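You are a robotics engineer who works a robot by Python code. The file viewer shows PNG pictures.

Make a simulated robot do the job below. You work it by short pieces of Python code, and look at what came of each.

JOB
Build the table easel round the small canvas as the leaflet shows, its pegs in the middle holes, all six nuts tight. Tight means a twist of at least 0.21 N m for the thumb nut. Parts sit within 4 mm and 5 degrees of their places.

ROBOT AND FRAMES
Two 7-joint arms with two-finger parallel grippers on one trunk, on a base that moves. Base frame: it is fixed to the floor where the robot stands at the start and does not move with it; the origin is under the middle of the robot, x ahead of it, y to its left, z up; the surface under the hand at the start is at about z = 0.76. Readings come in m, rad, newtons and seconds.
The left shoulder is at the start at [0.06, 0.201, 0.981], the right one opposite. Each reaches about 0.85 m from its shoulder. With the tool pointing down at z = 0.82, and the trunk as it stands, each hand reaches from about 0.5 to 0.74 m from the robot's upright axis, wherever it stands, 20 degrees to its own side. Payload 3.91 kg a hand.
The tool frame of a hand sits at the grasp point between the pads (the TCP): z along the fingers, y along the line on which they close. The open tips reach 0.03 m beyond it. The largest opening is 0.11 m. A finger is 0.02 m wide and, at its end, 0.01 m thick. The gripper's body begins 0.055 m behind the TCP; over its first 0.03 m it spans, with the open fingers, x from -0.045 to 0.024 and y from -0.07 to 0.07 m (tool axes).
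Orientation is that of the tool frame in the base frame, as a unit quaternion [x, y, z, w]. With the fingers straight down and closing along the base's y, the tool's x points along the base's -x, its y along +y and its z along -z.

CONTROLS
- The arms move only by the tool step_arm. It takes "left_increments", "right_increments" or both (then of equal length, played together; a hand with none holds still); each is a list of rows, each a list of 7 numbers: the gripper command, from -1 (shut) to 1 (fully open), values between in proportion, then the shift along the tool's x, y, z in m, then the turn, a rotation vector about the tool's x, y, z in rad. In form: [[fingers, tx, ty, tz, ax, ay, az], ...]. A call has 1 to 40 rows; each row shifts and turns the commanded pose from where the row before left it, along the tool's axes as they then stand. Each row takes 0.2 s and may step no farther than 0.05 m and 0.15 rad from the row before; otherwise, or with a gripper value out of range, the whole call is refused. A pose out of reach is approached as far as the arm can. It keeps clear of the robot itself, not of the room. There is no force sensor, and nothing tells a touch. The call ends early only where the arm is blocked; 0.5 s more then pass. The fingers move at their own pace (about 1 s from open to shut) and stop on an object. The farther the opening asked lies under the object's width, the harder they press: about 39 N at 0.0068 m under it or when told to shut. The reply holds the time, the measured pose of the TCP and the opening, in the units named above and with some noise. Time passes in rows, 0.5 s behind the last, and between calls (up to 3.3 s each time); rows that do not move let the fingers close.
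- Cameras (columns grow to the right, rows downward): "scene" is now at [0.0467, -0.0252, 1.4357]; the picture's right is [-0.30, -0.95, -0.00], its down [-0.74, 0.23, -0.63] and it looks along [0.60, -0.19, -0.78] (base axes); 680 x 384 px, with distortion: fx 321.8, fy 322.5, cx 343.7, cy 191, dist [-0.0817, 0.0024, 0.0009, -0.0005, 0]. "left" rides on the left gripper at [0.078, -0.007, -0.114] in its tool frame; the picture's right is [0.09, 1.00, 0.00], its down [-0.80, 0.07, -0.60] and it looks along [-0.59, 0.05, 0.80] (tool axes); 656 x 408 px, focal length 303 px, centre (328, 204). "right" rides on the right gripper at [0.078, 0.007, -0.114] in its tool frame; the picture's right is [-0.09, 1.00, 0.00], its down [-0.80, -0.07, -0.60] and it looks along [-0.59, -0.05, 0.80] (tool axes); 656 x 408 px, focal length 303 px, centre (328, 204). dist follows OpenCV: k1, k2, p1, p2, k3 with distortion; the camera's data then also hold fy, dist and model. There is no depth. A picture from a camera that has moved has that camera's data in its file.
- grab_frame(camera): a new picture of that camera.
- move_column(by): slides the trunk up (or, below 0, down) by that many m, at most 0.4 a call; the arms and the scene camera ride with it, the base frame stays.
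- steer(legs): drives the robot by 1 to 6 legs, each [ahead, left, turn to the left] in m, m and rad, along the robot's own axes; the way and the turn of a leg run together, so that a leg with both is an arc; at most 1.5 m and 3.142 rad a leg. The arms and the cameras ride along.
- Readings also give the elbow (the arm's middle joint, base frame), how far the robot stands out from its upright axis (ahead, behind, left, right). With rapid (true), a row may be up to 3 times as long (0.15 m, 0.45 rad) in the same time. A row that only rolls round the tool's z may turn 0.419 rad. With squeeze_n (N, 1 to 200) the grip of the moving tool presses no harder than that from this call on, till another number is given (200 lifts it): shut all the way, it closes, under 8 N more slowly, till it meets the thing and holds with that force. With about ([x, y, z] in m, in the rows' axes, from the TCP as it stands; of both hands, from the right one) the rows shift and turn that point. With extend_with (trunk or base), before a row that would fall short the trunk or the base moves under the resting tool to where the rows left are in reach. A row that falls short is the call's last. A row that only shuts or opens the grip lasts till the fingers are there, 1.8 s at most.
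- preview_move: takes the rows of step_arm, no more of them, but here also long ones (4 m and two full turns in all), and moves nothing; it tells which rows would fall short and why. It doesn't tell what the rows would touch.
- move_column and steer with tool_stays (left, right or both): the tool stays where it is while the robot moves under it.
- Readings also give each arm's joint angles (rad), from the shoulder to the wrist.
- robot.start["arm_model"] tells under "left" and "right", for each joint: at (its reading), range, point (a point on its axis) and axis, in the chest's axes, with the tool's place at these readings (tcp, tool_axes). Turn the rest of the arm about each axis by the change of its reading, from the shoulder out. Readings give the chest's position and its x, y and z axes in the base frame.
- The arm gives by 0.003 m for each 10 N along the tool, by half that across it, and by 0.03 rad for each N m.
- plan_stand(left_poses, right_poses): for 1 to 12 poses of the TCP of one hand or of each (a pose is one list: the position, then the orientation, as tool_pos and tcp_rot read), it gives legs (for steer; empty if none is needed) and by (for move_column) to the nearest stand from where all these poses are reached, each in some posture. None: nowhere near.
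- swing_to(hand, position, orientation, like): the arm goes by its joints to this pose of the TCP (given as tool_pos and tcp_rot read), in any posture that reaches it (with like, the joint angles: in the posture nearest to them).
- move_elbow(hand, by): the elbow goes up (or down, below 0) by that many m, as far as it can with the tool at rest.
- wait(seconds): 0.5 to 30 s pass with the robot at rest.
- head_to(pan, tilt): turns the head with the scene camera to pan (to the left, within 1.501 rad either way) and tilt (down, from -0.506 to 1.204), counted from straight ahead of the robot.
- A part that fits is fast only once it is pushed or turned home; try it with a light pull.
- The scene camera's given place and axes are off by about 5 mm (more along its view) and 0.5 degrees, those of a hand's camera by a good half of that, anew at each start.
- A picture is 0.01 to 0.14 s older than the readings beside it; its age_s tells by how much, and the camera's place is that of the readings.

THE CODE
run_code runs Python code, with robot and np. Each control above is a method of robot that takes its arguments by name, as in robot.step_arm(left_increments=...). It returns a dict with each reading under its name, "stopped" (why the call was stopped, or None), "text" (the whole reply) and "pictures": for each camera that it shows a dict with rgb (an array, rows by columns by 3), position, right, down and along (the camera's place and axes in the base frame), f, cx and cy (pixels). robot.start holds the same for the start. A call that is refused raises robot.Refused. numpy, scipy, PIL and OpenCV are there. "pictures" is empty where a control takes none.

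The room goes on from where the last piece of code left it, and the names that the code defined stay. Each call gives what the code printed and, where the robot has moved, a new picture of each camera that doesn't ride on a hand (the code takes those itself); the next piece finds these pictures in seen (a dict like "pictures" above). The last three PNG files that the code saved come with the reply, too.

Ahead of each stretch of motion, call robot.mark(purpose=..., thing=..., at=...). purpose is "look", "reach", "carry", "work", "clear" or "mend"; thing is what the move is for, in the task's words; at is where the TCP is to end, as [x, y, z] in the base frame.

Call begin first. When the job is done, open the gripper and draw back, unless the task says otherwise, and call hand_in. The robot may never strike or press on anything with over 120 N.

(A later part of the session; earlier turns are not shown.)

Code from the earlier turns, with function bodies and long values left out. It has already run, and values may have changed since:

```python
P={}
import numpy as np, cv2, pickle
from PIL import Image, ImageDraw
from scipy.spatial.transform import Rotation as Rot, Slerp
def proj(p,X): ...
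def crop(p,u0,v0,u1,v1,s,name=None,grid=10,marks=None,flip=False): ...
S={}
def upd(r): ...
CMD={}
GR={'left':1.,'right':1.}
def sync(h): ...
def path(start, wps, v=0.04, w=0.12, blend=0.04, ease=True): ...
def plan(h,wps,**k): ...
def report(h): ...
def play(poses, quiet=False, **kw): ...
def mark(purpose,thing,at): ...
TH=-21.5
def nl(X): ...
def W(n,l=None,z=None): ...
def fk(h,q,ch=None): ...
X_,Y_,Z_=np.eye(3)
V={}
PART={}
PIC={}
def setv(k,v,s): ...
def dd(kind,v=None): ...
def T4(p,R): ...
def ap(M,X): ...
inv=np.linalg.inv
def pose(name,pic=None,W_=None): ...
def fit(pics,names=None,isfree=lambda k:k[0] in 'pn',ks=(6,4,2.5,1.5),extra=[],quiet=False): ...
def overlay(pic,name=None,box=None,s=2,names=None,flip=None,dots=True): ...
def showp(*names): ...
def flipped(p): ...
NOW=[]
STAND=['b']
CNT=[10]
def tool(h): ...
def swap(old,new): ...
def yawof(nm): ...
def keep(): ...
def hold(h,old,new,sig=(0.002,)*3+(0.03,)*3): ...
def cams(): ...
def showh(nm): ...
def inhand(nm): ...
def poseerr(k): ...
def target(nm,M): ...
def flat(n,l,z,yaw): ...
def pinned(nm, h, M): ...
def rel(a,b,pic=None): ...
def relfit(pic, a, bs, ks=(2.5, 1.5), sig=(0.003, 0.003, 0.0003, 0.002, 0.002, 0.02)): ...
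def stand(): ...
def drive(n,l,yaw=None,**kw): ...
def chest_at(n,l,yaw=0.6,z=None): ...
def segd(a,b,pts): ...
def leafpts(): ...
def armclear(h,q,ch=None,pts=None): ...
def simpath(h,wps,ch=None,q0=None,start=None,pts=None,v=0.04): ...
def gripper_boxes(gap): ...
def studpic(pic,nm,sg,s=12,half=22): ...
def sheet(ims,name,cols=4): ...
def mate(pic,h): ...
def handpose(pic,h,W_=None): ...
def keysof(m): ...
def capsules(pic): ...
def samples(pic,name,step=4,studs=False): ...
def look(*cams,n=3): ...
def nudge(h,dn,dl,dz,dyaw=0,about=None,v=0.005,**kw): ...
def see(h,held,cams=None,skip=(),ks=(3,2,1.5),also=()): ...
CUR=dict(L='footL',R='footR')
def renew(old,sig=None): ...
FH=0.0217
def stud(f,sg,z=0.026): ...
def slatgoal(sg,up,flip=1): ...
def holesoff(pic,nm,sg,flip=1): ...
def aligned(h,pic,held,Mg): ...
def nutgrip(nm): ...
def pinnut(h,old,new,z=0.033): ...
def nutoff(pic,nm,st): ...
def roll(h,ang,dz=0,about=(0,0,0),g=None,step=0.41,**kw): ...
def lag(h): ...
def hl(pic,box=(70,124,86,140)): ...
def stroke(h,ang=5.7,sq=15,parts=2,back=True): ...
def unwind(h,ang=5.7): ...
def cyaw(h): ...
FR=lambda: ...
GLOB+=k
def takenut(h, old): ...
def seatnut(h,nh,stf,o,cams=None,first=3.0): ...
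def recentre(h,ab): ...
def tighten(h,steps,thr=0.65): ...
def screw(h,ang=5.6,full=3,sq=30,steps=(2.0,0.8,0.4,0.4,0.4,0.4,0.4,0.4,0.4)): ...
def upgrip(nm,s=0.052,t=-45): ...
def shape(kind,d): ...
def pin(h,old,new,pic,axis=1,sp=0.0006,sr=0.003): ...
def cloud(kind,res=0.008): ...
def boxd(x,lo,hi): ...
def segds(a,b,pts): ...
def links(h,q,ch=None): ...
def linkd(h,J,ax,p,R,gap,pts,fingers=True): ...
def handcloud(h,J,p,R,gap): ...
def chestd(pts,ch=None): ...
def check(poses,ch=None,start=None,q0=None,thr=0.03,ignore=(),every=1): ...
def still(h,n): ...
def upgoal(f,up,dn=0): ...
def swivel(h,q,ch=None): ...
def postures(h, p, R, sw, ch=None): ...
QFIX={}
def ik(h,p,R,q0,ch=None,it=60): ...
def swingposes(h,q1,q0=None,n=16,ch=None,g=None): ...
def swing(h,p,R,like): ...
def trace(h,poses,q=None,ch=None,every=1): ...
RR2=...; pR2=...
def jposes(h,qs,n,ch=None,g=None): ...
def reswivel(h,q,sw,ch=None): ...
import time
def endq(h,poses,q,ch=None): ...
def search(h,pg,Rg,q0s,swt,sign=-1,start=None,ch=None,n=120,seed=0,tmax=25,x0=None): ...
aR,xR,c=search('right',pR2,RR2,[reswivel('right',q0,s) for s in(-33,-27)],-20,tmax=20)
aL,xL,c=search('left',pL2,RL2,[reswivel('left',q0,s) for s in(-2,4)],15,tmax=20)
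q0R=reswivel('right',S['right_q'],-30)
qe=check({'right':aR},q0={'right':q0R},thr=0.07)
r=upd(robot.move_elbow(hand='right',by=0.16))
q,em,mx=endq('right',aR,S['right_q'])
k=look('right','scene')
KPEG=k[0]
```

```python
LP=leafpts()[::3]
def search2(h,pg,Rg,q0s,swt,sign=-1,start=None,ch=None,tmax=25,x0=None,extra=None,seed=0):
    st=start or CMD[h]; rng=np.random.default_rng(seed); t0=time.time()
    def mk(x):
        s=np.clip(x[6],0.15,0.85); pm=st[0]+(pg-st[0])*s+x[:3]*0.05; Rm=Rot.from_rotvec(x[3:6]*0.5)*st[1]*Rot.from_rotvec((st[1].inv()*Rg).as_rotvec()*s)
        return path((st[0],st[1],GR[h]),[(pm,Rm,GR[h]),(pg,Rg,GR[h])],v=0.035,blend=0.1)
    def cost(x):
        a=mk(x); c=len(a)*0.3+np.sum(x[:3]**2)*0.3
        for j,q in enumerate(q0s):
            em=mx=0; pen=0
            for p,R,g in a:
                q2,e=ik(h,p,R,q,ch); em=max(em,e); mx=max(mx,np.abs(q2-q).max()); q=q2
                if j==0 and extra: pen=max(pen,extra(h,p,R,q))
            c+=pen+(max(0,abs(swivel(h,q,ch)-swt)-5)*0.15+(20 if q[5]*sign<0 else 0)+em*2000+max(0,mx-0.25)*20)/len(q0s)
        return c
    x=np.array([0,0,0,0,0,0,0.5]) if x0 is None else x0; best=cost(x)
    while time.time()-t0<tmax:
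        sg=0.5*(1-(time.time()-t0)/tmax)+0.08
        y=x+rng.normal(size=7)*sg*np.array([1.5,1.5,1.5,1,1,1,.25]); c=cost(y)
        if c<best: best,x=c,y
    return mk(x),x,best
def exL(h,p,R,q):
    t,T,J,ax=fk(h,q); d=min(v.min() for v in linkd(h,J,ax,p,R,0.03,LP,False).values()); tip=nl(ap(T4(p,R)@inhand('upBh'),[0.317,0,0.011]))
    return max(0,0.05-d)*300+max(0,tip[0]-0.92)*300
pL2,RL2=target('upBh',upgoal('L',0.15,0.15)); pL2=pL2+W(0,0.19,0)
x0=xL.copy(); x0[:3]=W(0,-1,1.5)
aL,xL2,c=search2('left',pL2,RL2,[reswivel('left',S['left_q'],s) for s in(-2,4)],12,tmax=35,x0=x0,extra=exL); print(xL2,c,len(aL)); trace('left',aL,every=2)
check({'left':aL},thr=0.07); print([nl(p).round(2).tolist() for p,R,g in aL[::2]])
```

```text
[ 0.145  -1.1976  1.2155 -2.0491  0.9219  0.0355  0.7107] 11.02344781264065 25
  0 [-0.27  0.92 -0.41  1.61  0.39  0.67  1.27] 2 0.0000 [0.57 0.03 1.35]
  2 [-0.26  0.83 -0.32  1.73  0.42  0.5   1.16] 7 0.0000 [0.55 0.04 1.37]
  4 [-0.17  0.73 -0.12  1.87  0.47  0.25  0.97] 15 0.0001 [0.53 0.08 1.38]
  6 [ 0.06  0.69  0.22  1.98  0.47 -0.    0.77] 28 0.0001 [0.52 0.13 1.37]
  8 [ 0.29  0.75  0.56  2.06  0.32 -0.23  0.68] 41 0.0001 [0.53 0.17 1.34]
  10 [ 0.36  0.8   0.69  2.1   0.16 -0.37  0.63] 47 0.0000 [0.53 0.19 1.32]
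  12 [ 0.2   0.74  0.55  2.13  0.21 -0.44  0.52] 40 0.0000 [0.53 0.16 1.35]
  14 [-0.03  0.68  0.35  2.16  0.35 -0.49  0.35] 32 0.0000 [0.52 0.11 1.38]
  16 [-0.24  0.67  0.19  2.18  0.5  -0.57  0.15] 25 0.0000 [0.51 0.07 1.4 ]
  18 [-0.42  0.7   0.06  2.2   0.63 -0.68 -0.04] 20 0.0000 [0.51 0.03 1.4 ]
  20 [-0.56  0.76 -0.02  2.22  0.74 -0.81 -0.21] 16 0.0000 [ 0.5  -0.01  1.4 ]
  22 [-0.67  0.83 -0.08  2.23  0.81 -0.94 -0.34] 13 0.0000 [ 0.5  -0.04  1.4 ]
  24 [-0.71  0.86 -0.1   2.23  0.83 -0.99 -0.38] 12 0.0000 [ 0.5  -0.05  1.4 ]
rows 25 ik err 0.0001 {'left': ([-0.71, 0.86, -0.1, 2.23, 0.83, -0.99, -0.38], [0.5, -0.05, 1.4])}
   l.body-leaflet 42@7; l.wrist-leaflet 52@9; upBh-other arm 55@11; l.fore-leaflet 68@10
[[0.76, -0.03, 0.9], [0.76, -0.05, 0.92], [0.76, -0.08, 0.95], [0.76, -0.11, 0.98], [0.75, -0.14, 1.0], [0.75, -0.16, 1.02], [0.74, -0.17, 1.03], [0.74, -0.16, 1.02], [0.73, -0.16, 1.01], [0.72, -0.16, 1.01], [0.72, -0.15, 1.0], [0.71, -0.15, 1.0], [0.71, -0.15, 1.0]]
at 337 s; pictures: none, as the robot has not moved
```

```python
mark('carry','left upright',pL2)
r=play({'left':aL}); print(swivel('left',S['left_q']))
k=look('left','scene')
overlay(k[0],'a.png',s=2); overlay(k[1],'b.png',s=2)
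print(r['text'])
for nm in('upAh','upBh'): print(nm,nl(ap(pose(nm),[-0.02,0,0.011])))
```

```text
left pos [ 0.6033 -0.3985  0.9985] err mm [-0.6  0.5  0.6] rot err deg [ 0.14 -0.05 -0.23] gap 0.0218 q [-0.74  0.86 -0.13  2.24  0.83 -0.98 -0.37] t 342.8
10.454903297130132
time_s: 342.8
left_tool_pos: [0.6033, -0.3985, 0.9985]
left_tcp_rot: [0.158, 0.851, -0.09, 0.493]
left_finger_gap: 0.0218
left_joint angles: [-0.737, 0.859, -0.129, 2.239, 0.831, -0.983, -0.367]
left_elbow: [0.4364, -0.2394, 1.3976]
right_tool_pos: [0.5371, -0.576, 0.9326]
right_tcp_rot: [0.163, 0.875, -0.083, 0.449]
right_finger_gap: 0.0214
right_joint angles: [-0.122, 0.841, -0.096, 2.361, 0.246, -1.03, -0.321]
right_elbow: [0.3669, -0.6014, 1.3514]
left joints allow a turn about the tool's z of: [4.363, -4.887]
trunk travel left (down, up): [-0.575, 0.015]
robot x, y, heading: [0.1651, -0.2578, -0.363]
stands out: [0.492, 0.287, 0.298, 0.311]
chest position: [0.165, -0.258, 1.1306]
chest axes: [[0.9345, -0.3559, -0.0019], [0.3559, 0.9345, 0.0005], [0.0016, -0.0012, 1.0]]
head pan, tilt: [0.099, 0.92]
upAh [ 0.7342 -0.3388  0.8392]
upBh [ 0.7317 -0.1492  0.9105]
at 343 s; pictures: scene, a.png, b.png
```

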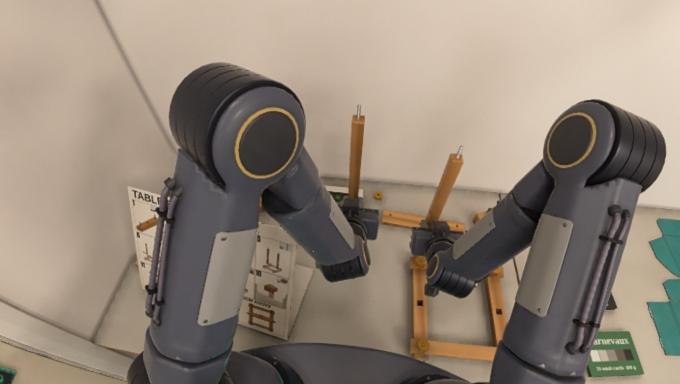

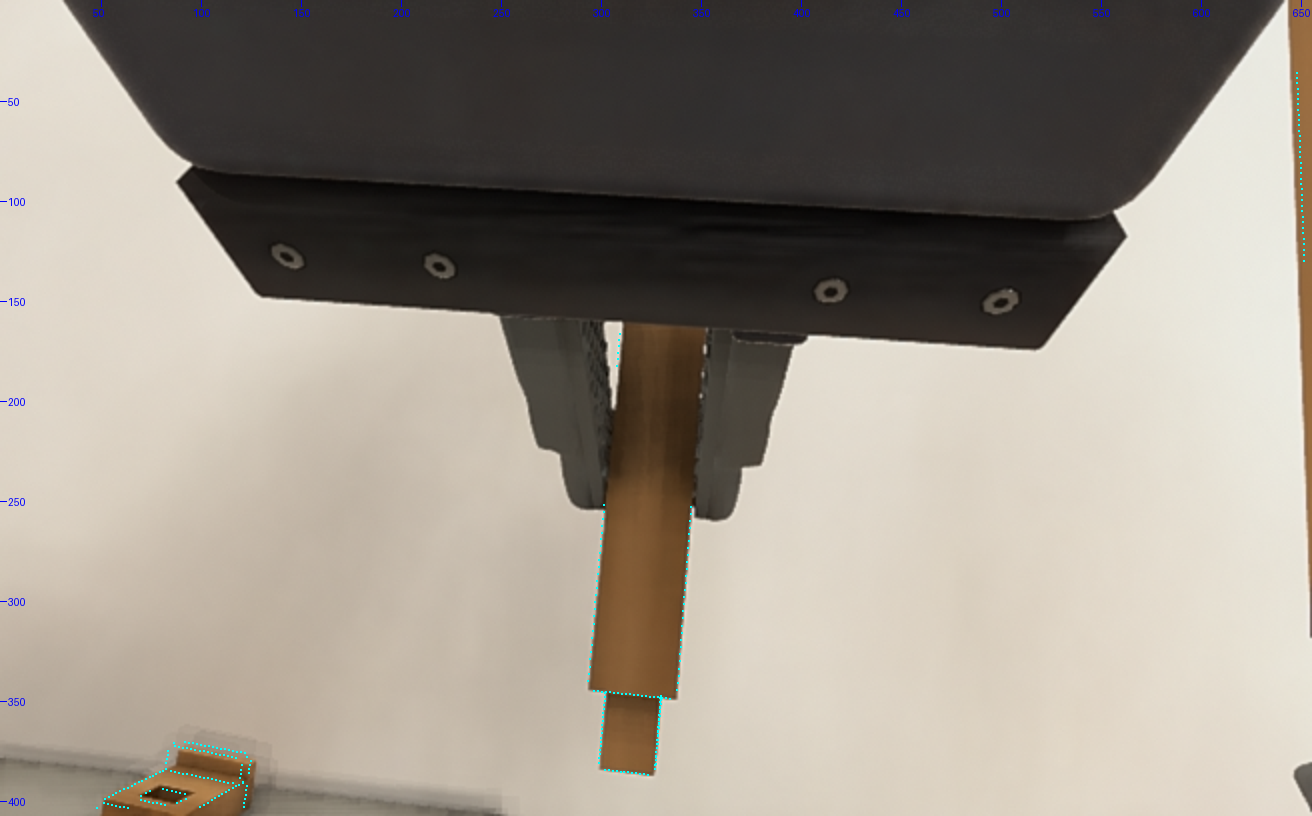

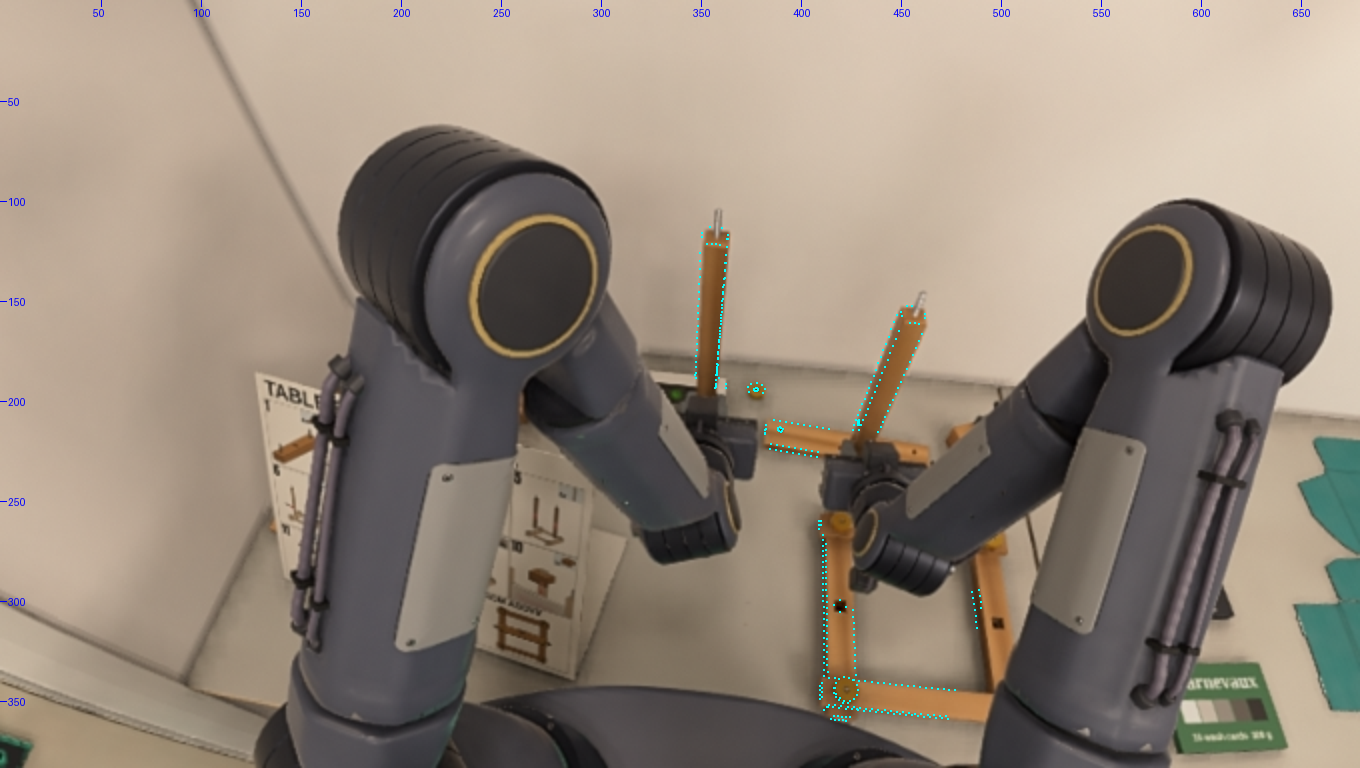

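```python
ims=[]
for k_ in ['scene1','scene2','scene3','scene4']:
    p=P[k_]; im=Image.fromarray(np.array(p['rgb']).astype(np.uint8)); d=ImageDraw.Draw(im)
    for z,col in ((0.02,(255,0,0)),(0.3,(0,0,255))):
        X=np.array([W(0.10+0.29*np.cos(a),-0.38+0.31*np.sin(a),z) for a in np.linspace(0,2*np.pi,80)])
        for u,v in proj(p,X): d.ellipse([u-1,v-1,u+1,v+1],fill=col)
    ims.append(np.array(im))
Image.fromarray(np.vstack([np.hstack(ims[:2]),np.hstack(ims[2:])])).save('a.png')
print(sorted({(round(float(nl(PIC[k_]['chest'][0])[0]),2),round(float(nl(PIC[k_]['chest'][0])[1]),2)) for k_ in PIC if 'chest' in PIC[k_]}))
```

```text
[(0.17, -0.18), (0.25, -0.18)]
at 343 s; pictures: a.png
```

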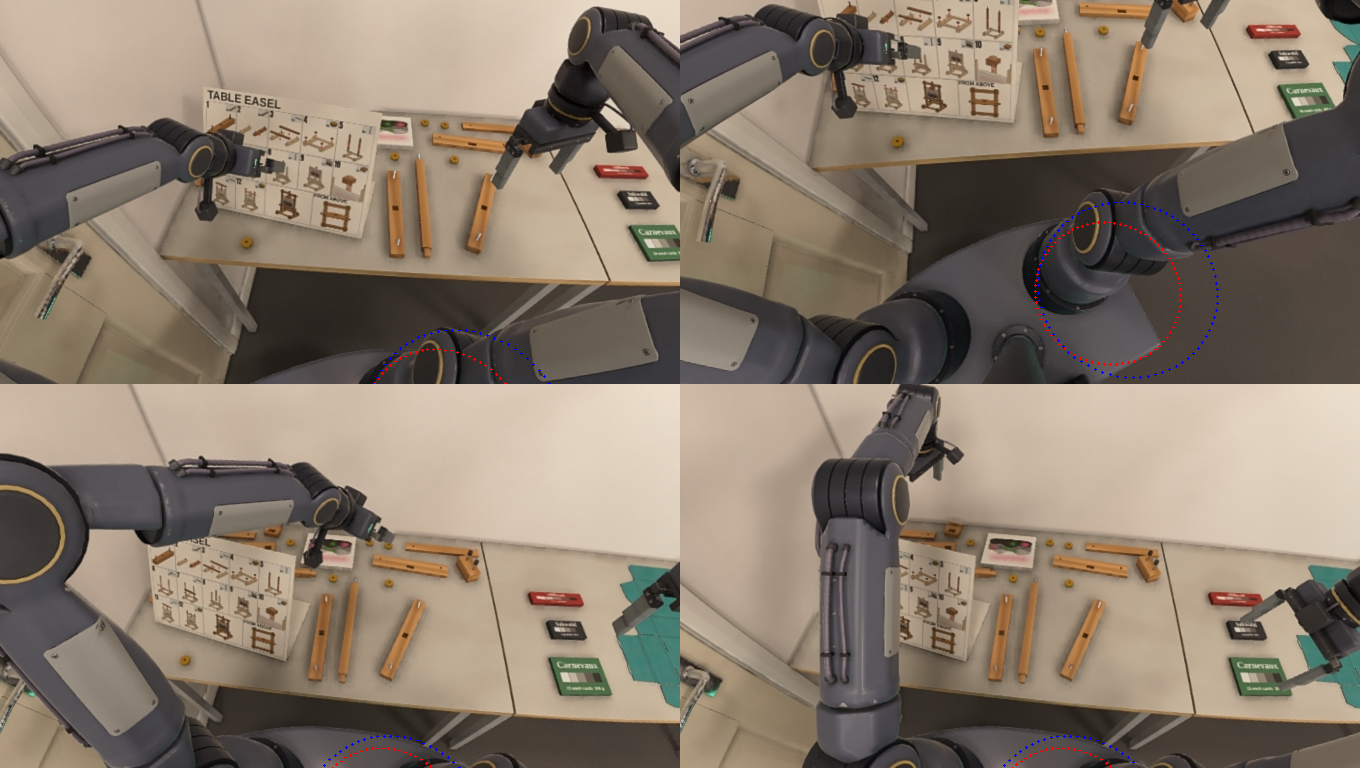

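```python
def drive2(pts,**kw):
    (n0,l0),th=stand(); legs=[]
    for n,l in pts:
        d=W(n-n0,l-l0,0); legs.append([float(d[0]*np.cos(th)+d[1]*np.sin(th)),float(-d[0]*np.sin(th)+d[1]*np.cos(th)),0.]); n0,l0=n,l
    r=upd(robot.steer(legs=legs,**kw))
    if r['stopped']: print('STOPPED',r['text'])
    for h in('left','right'): sync(h)
    STAND[0]='s%d'%CNT[0]; setv('s:'+STAND[0],np.zeros(6),[0.0005,0.0005,0.0002,0.0002,0.0002,0.0005])
    print('stand',stand()[0],np.degrees(stand()[1])-TH,'z',r['chest position'][2],'L',nl(S['left'][0]),'R',nl(S['right'][0]),'t',r['time_s']); return r
print(stand(),STAND)
mark('carry','uprights',CMD['right'][0]+W(-0.16,-0.2,0))
drive2([(0.10,-0.245),(0.092,-0.38)])
k=look('right','left','scene')
overlay(k[0],'a.png',s=2); overlay(k[1],'b.png',s=2); overlay(k[2],'c.png',s=2)
```

```text
(array([ 0.2481, -0.1796]), np.float64(-0.36388550563615046)) ['s69']
stand [ 0.0941 -0.3822] 1.019060685426016 z 1.1306 L [ 0.5519 -0.3491  0.9978] R [ 0.5568 -0.5395  0.9313] t 345.5
at 345 s; pictures: scene, a.png, b.png, c.png
```

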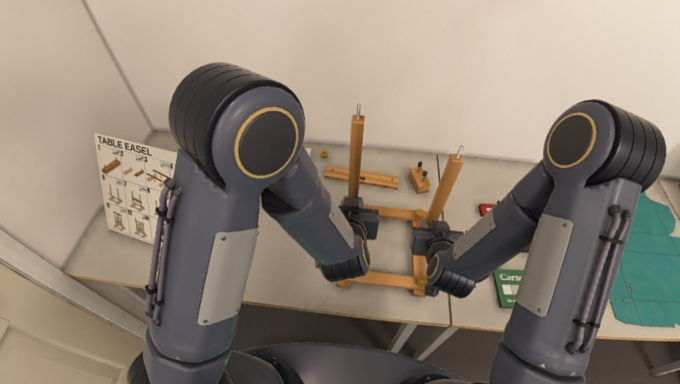

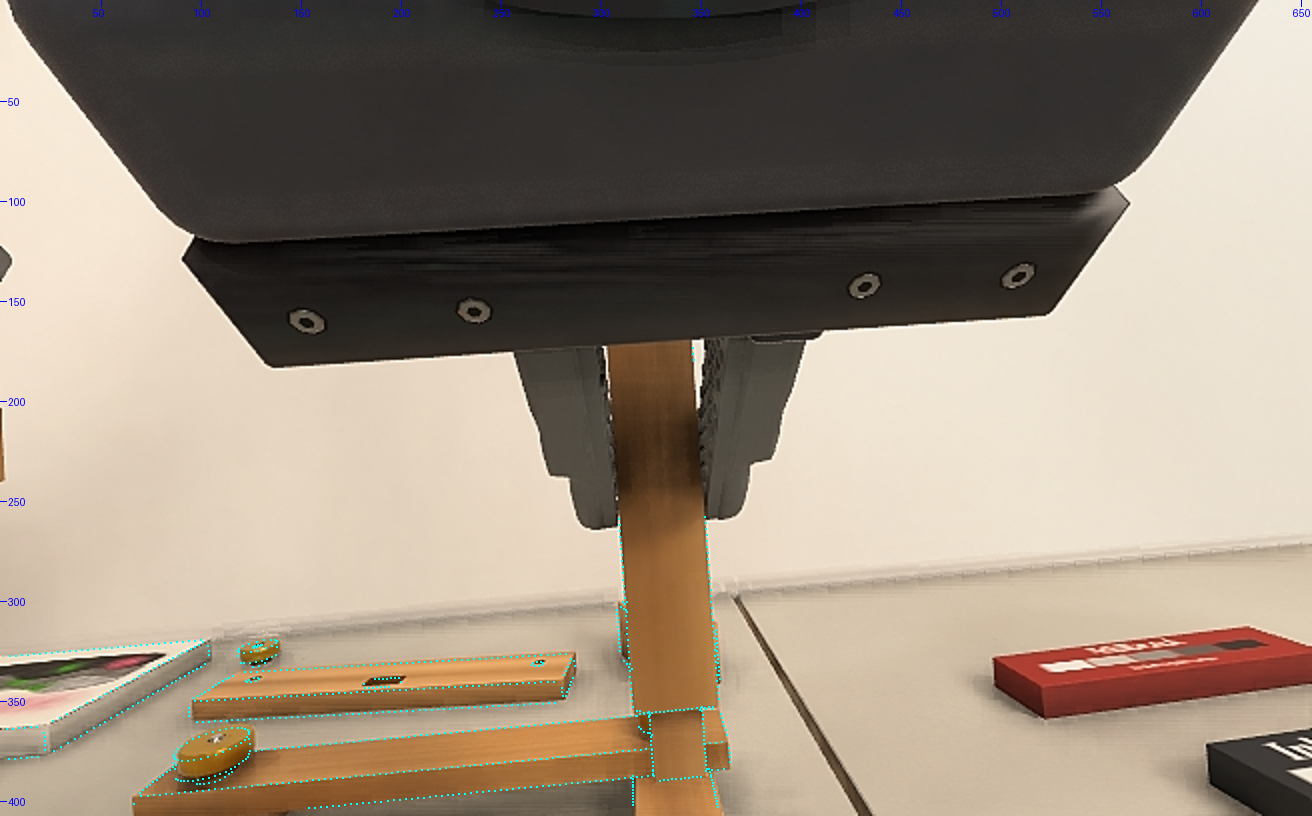

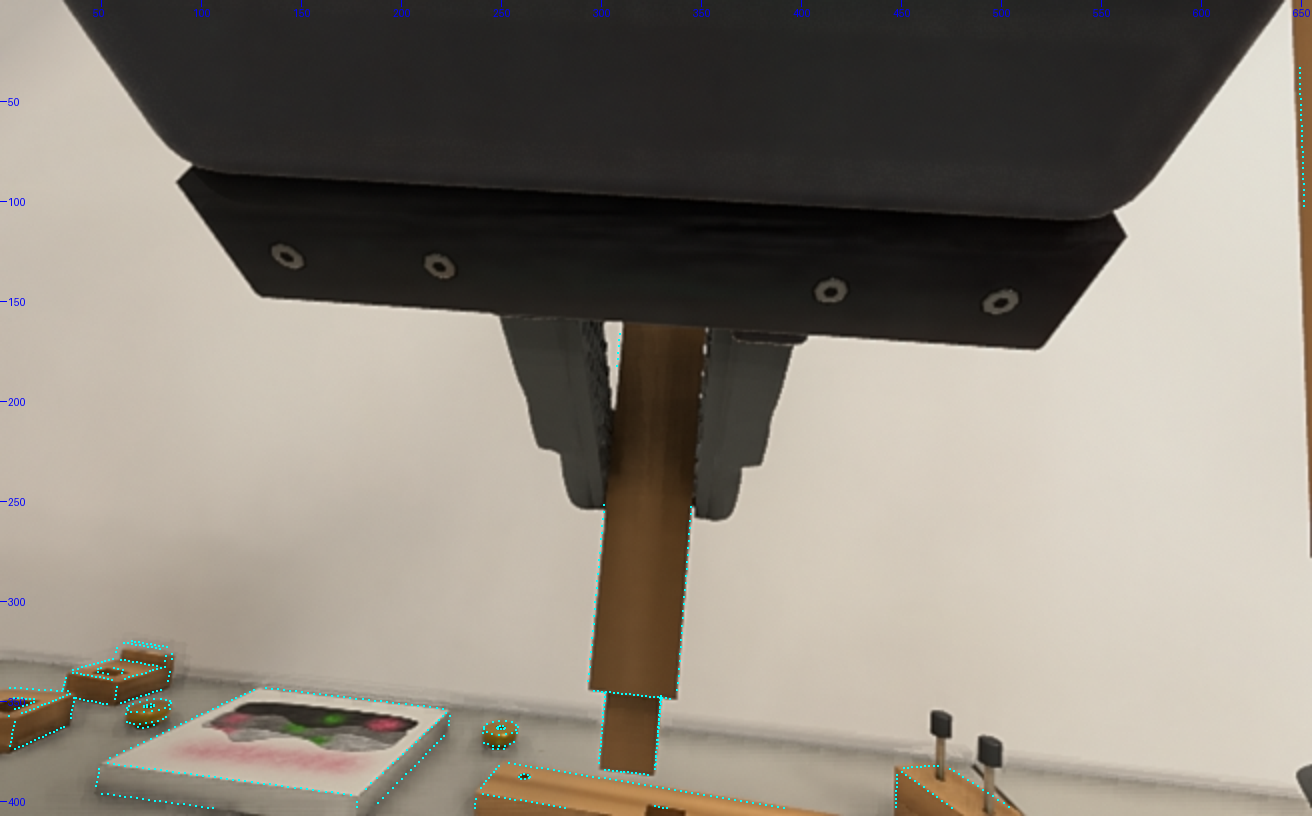

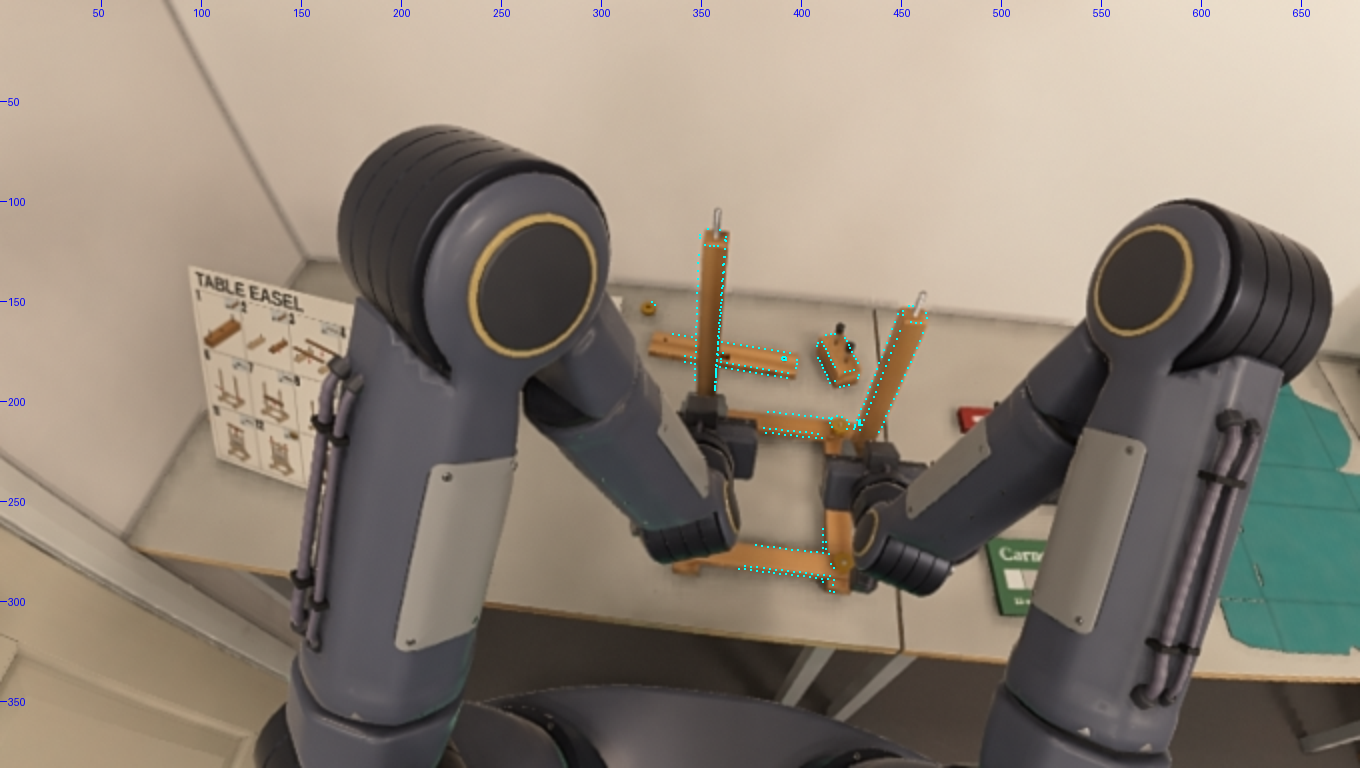

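```python
GLOB+= [KPEG]+k
gR=target('upAh',upgoal('R',0.025)); gL=target('upBh',upgoal('L',0.025))
a=plan('right',[gR],v=0.018); b=plan('left',[gL],v=0.03)
check({'right':a,'left':b})
mark('carry','uprights',gR[0]); play({'right':a,'left':b})
k=see('right',None,cams=('right','left','scene'),also=('upAh','upBh'))
def upoff(nm,f,pic):
    M=inv(pose(CUR[f]))@pose(nm,pic); a=dd('upright')['a']; t=ap(M,[-dd('upright')['tl'],0,a/2])-[0,0,FH]
    rv=np.degrees(Rot.from_matrix(M[:3,:3]@np.stack([Z_,Y_,-X_],1).T).as_rotvec()); print(nm,'tenon tip - mortise',(t*1000).round(2),'rot',rv.round(2)); return t*1000,rv
upoff('upAh','R',k[0]); upoff('upBh','L',k[1]); poseerr(k[1]); showh('upAh'); showh('upBh')
overlay(k[0],'a.png',box=(200,270,460,408),s=5); overlay(k[1],'b.png',box=(190,270,450,408),s=5); overlay(k[2],'c.png',s=2)
```

```text
rows 6 ik err 0.0002 {'right': ([-0.06, 1.04, -0.11, 2.27, 0.18, -1.13, -0.28], [0.45, -0.62, 1.3]), 'left': ([-0.59, 1.28, -0.15, 2.1, 0.6, -1.18, -0.11], [0.42, -0.31, 1.28])}
   upBh-footL_29 6@5; upAh-footR_30 6@5; upBh-table 27@5; upAh-table 27@5
right pos [ 0.3224 -0.7086  0.879 ] err mm [-1.7  0.2  0.6] rot err deg [ 0.05 -0.09 -0.11] gap 0.0214 q [-0.06  1.04 -0.11  2.28  0.18 -1.15 -0.27] t 347.2
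left pos [ 0.3946 -0.5237  0.8744] err mm [ 0.7 -1.   1.5] rot err deg [0.14 0.11 0.28] gap 0.0218 q [-0.6   1.28 -0.15  2.1   0.61 -1.18 -0.11] t 347.2
right85 788 med|r| 0.34; left85 932 med|r| 0.22; scene85 171 med|r| 0.20; 
right85 | -cam [0.67 0.85 0.62] [-0.03  0.    0.13] | -read [ 0.89 -0.01 -1.17] [-0.02 -0.1   0.04] | -cmd [-0.77 -0.5  -0.55] [ 0.06 -0.17 -0.08] sd [0.11 0.13 0.27]
upAh tenon tip - mortise [-0.48 -0.3   4.63] rot [ 0.03 -0.26 -0.09]
upBh tenon tip - mortise [0.46 0.13 6.07] rot [0.2  0.12 0.23]
left85 | -cam [ 0.37 -0.37 -1.07] [ 0.02  0.07 -0.02] | -read [-0.52  0.49 -0.48] [ 0.06 -0.07 -0.05] | -cmd [ 0.44 -0.16  1.04] [0.15 0.08 0.23] sd [0.1  0.12 0.16]
upAh in hand [39.67  0.13 70.66] axes [[-0.8085, 0.0006, -0.5885], [0.0003, 1.0, 0.0005], [0.5885, 0.0002, -0.8085]] moved [-0.1   0.13  0.02 -0.24 -1.64  0.56] sd [0.24 0.07 0.42 1.96 2.24 1.34]
upBh in hand [41.48 -0.05 64.77] axes [[-0.8677, -0.0008, -0.4972], [-0.0007, 1.0, -0.0004], [0.4972, -0.0, -0.8677]] moved [-0.17 -0.05 -0.16  0.03  0.72 -0.85] sd [0.2  0.08 0.45 1.96 2.86 1.6 ]
at 347 s; pictures: scene, a.png, b.png, c.png
```

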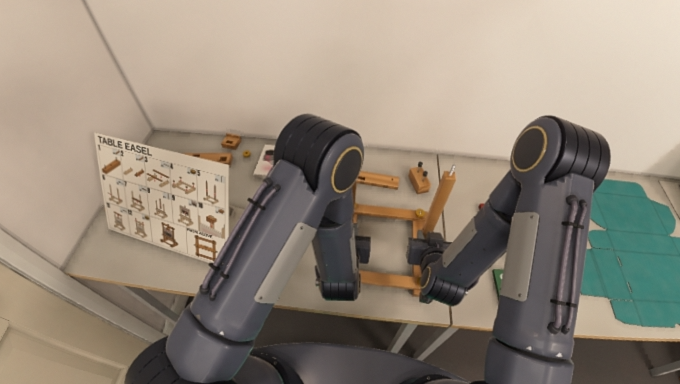

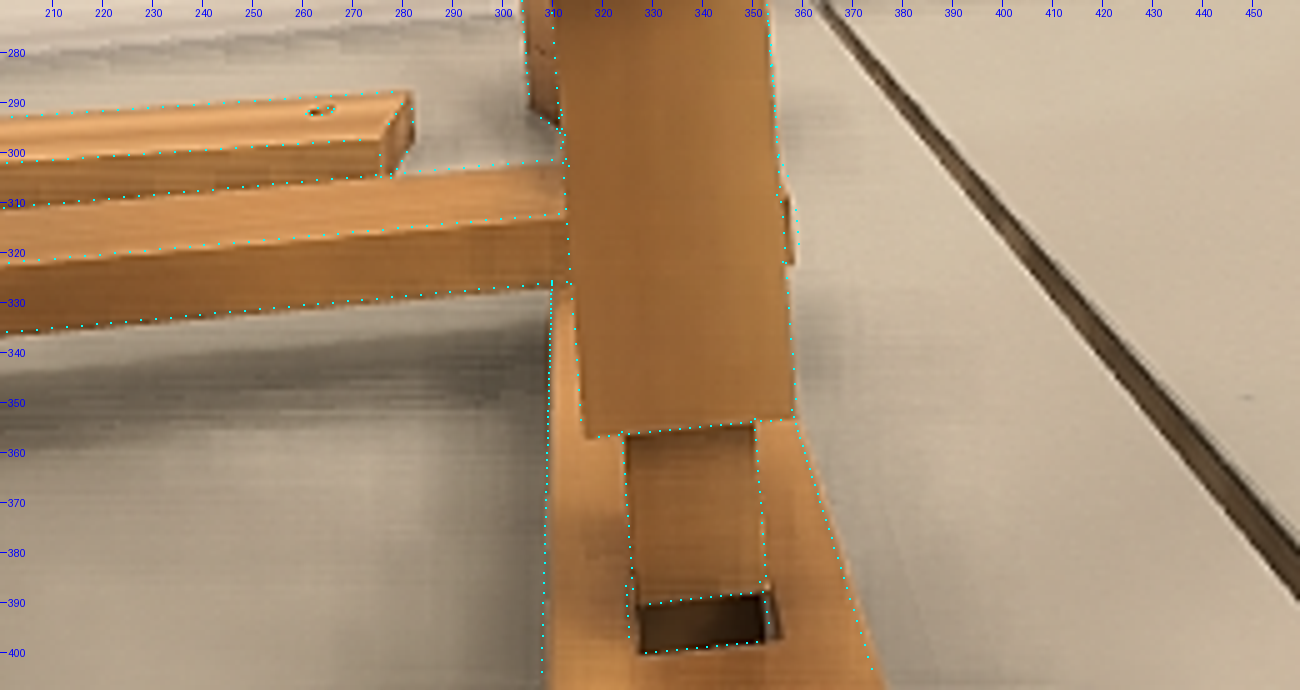

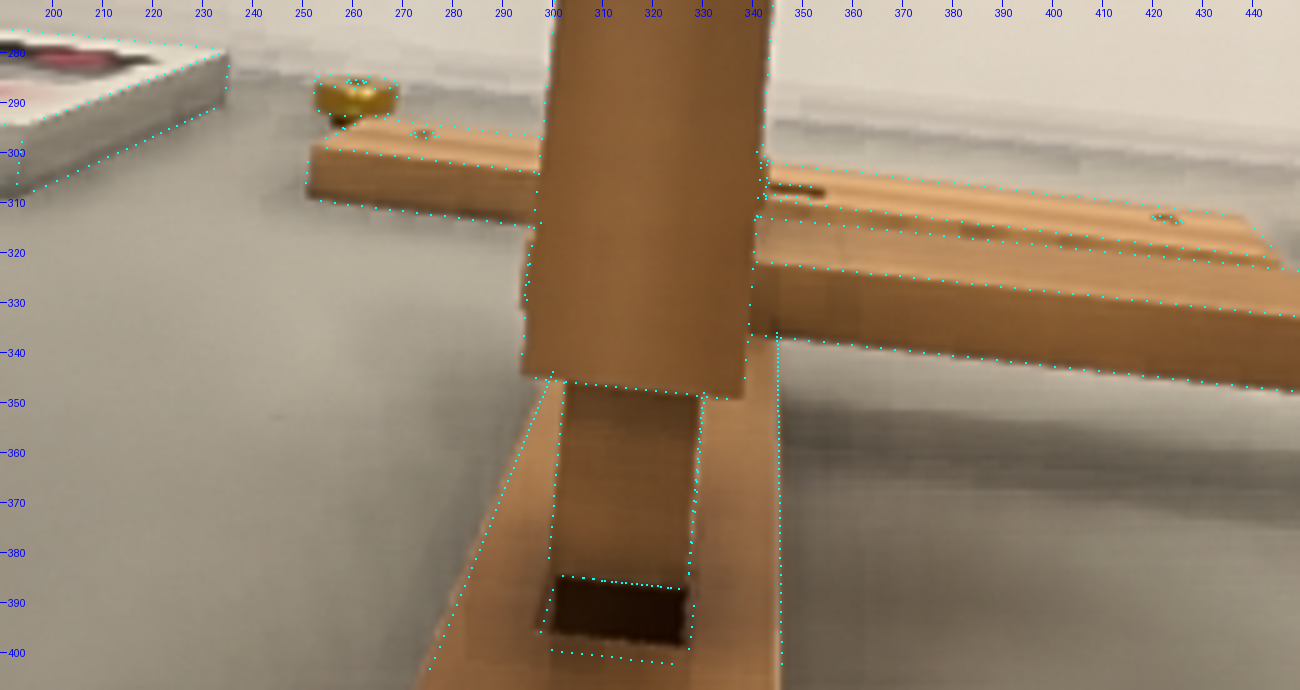

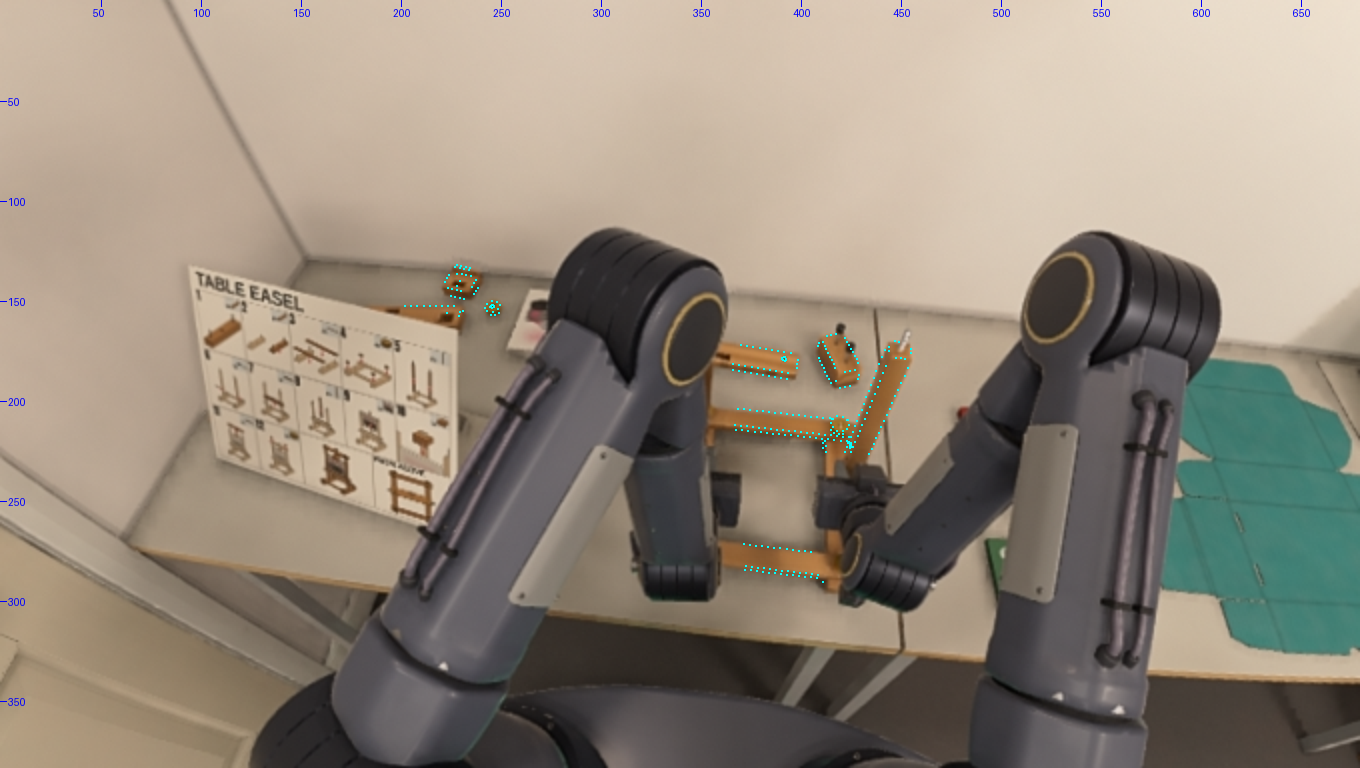

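```python
K5=k; print([x for x in PIC][-16:])
showp(*CUR.values())
fit(['right81'],isfree=lambda q:q[0]=='n'); poseerr('right81')
overlay('right81','a.png',box=(340,190,640,408),s=4)
overlay(k[0],'b.png',box=(0,200,656,408),s=2); overlay(k[1],'c.png',box=(0,200,656,408),s=2)
print(PART[CUR['L']],PART[CUR['R']], V['table'])
```

```text
['scene80', 'left80', 'right80', 'left81', 'right81', 'scene81', 'right82', 'scene82', 'left83', 'scene83', 'right84', 'left84', 'scene84', 'right85', 'left85', 'scene85']
footL_29 [ 0.5826 -0.3416  0.7581] ypr [0.78 0.   0.  ] sd [0.5 0.5 2.3]
footR_30 [ 0.5844 -0.5405  0.7582] ypr [0.42 0.   0.  ] sd [0.]
slatF_27 [ 0.6915 -0.4403  0.7798] ypr [90.22  0.    0.  ] sd [ 1.2  3.  16.3]
slatN_28 [ 0.4768 -0.4425  0.7799] ypr [90.  0.  0.] sd [0.7 0.5 5.5]
right81 646 med|r| 0.24; 
right81 | -cam [ 1.86 -0.64 -0.51] [-0.1  -0.06  0.12] | -read [ 2.69 -0.07 -1.3 ] [-0.03 -0.1   0.11] | -cmd [ 2.63  0.07 -2.2 ] [ 0.08 -0.14 -0.12] sd [0.23 0.22 0.2 ]
{'kind': 'nfoot', 'mode': 'table', 'dz': 0} {'kind': 'nfoot', 'mode': 'table', 'dz': 0} [ 0.7581 -0.0002 -0.0002]
at 347 s; pictures: a.png, b.png, c.png
```

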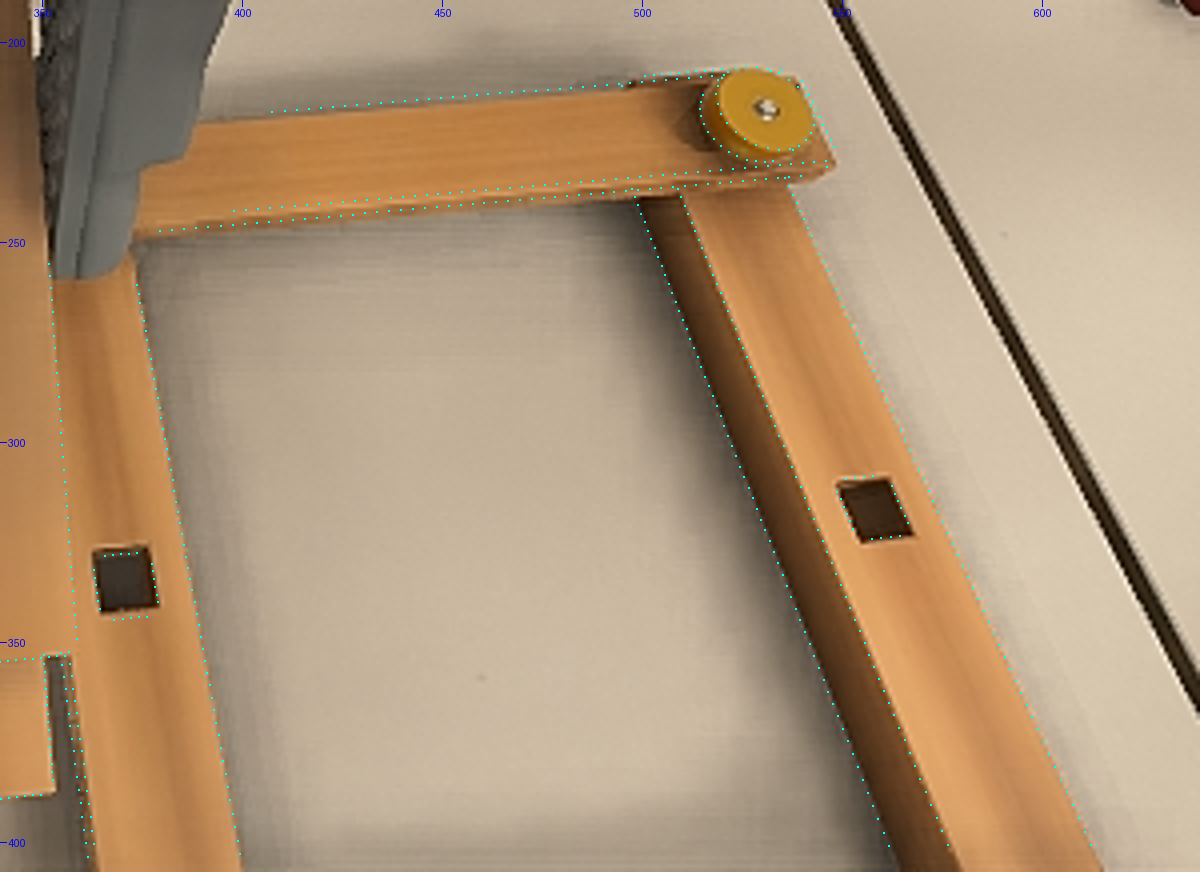

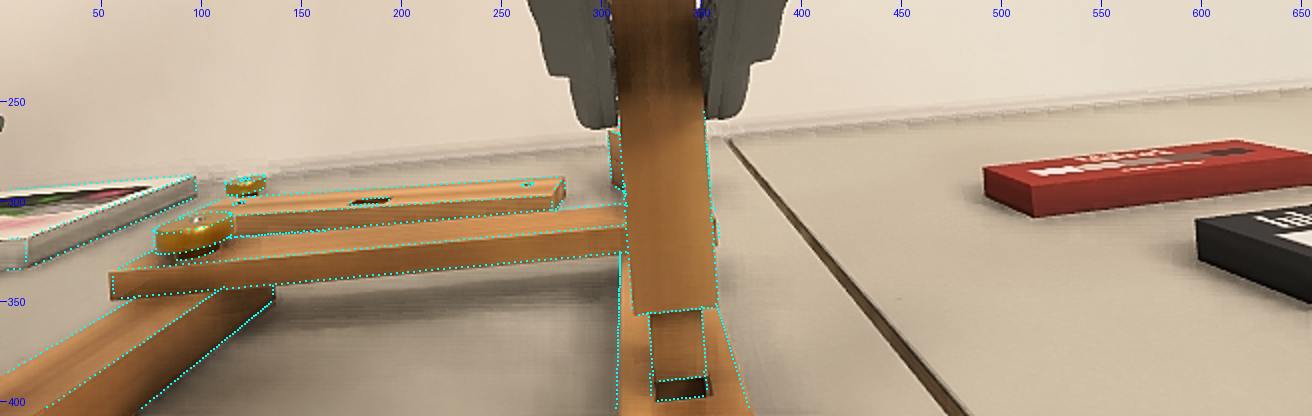

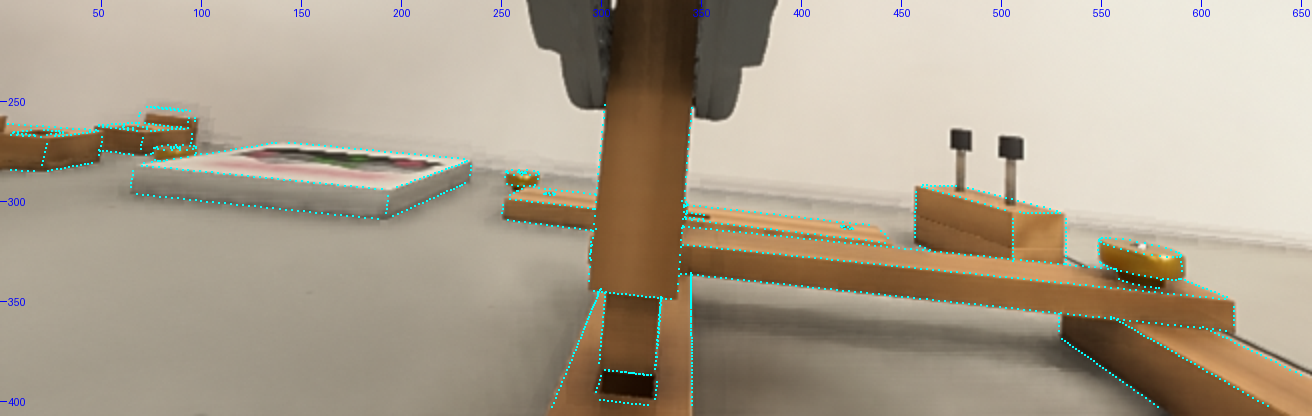

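```python
pics=['right80','scene80','right81','scene81','left81','right82','scene82','scene83','right84','left84','scene84']+K5
old=dict(CUR)
for a in 'LRFN': renew(CUR[a])
for p in pics: PIC[p]['parts']=[{old[a]:CUR[a] for a in old}.get(x,x) for x in PIC[p]['parts']]
fr=FR()+['s:'+STAND[0]]
ms=fit(pics,names=[x for x in NOW if x not in('clamp','mast')],isfree=lambda q:q[0]=='n' or q in fr,ks=(5,4,3,2,1.5,1.5))
showp(*CUR.values()); print(V['s:'+STAND[0]]*1000)
for p in('right81','right84','left84','right85','left85'): poseerr(p)
upoff('upAh','R',K5[0]); upoff('upBh','L',K5[1])
overlay('right81','a.png',box=(340,190,640,408),s=4)
overlay(K5[0],'b.png',box=(270,330,400,408),s=9); overlay(K5[1],'c.png',box=(250,330,380,408),s=9)
```

```text
right80 344 med|r| 0.23; scene80 126 med|r| 0.14; right81 626 med|r| 0.15; scene81 270 med|r| 0.14; left81 215 med|r| 0.18; right82 497 med|r| 0.14; scene82 191 med|r| 0.21; scene83 141 med|r| 0.18; right84 689 med|r| 0.16; left84 474 med|r| 0.15; scene84 179 med|r| 0.18; right85 812 med|r| 0.17; left85 895 med|r| 0.17; scene85 150 med|r| 0.14; 
footL_33 [ 0.5832 -0.3414  0.7581] ypr [0.89 0.   0.  ] sd [0.2 0.2 1.4]
footR_34 [ 0.5822 -0.5411  0.7582] ypr [0.56 0.   0.  ] sd [0.2 0.2 1.4]
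slatF_35 [ 0.6884 -0.4392  0.7798] ypr [89.9  0.   0. ] sd [0.2 0.1 1.6]
slatN_36 [ 0.4767 -0.4423  0.7799] ypr [89.72  0.    0.  ] sd [0.3 0.2 2.4]
[-0.6864  0.4657 -0.0822  0.0421 -0.1268 -0.279 ]
right81 | -cam [ 0.88 -0.43  0.4 ] [-0.11  0.04  0.  ] | -read [ 1.71  0.14 -0.39] [-0.03  0.   -0.01] | -cmd [ 1.64  0.28 -1.29] [ 0.07 -0.04 -0.24] sd [0.23 0.25 0.21]
right84 | -cam [-1.71  0.49 -0.65] [0.06 0.06 0.01] | -read [-1.79 -0.67  0.65] [-0.03 -0.01 -0.1 ] | -cmd [-1.79 -0.67  0.65] [-0.03 -0.01 -0.1 ] sd [0.25 0.3  0.35]
left84 | -cam [-1.31 -1.27  0.05] [ 0.16  0.01 -0.06] | -read [-2.05 -0.51 -0.17] [ 0.08 -0.22 -0.07] | -cmd [-2.05 -0.51 -0.17] [ 0.08 -0.22 -0.07] sd [0.28 0.32 0.33]
right85 | -cam [-1.11  0.89  0.49] [ 0.03 -0.02  0.05] | -read [-0.89  0.03 -1.31] [ 0.04 -0.13 -0.05] | -cmd [-2.55 -0.46 -0.69] [ 0.12 -0.19 -0.16] sd [0.24 0.29 0.34]
left85 | -cam [-1.56 -0.05 -1.66] [ 0.   -0.09 -0.1 ] | -read [-2.45  0.81 -1.08] [ 0.05 -0.23 -0.12] | -cmd [-1.49  0.16  0.45] [ 0.14 -0.08  0.15] sd [0.23 0.31 0.31]
upAh tenon tip - mortise [-0.01  0.4   4.5 ] rot [ 0.09 -0.29 -0.31]
upBh tenon tip - mortise [-1.72  0.14  5.55] rot [ 0.18 -0.04  0.05]
at 347 s; pictures: a.png, b.png, c.png
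```

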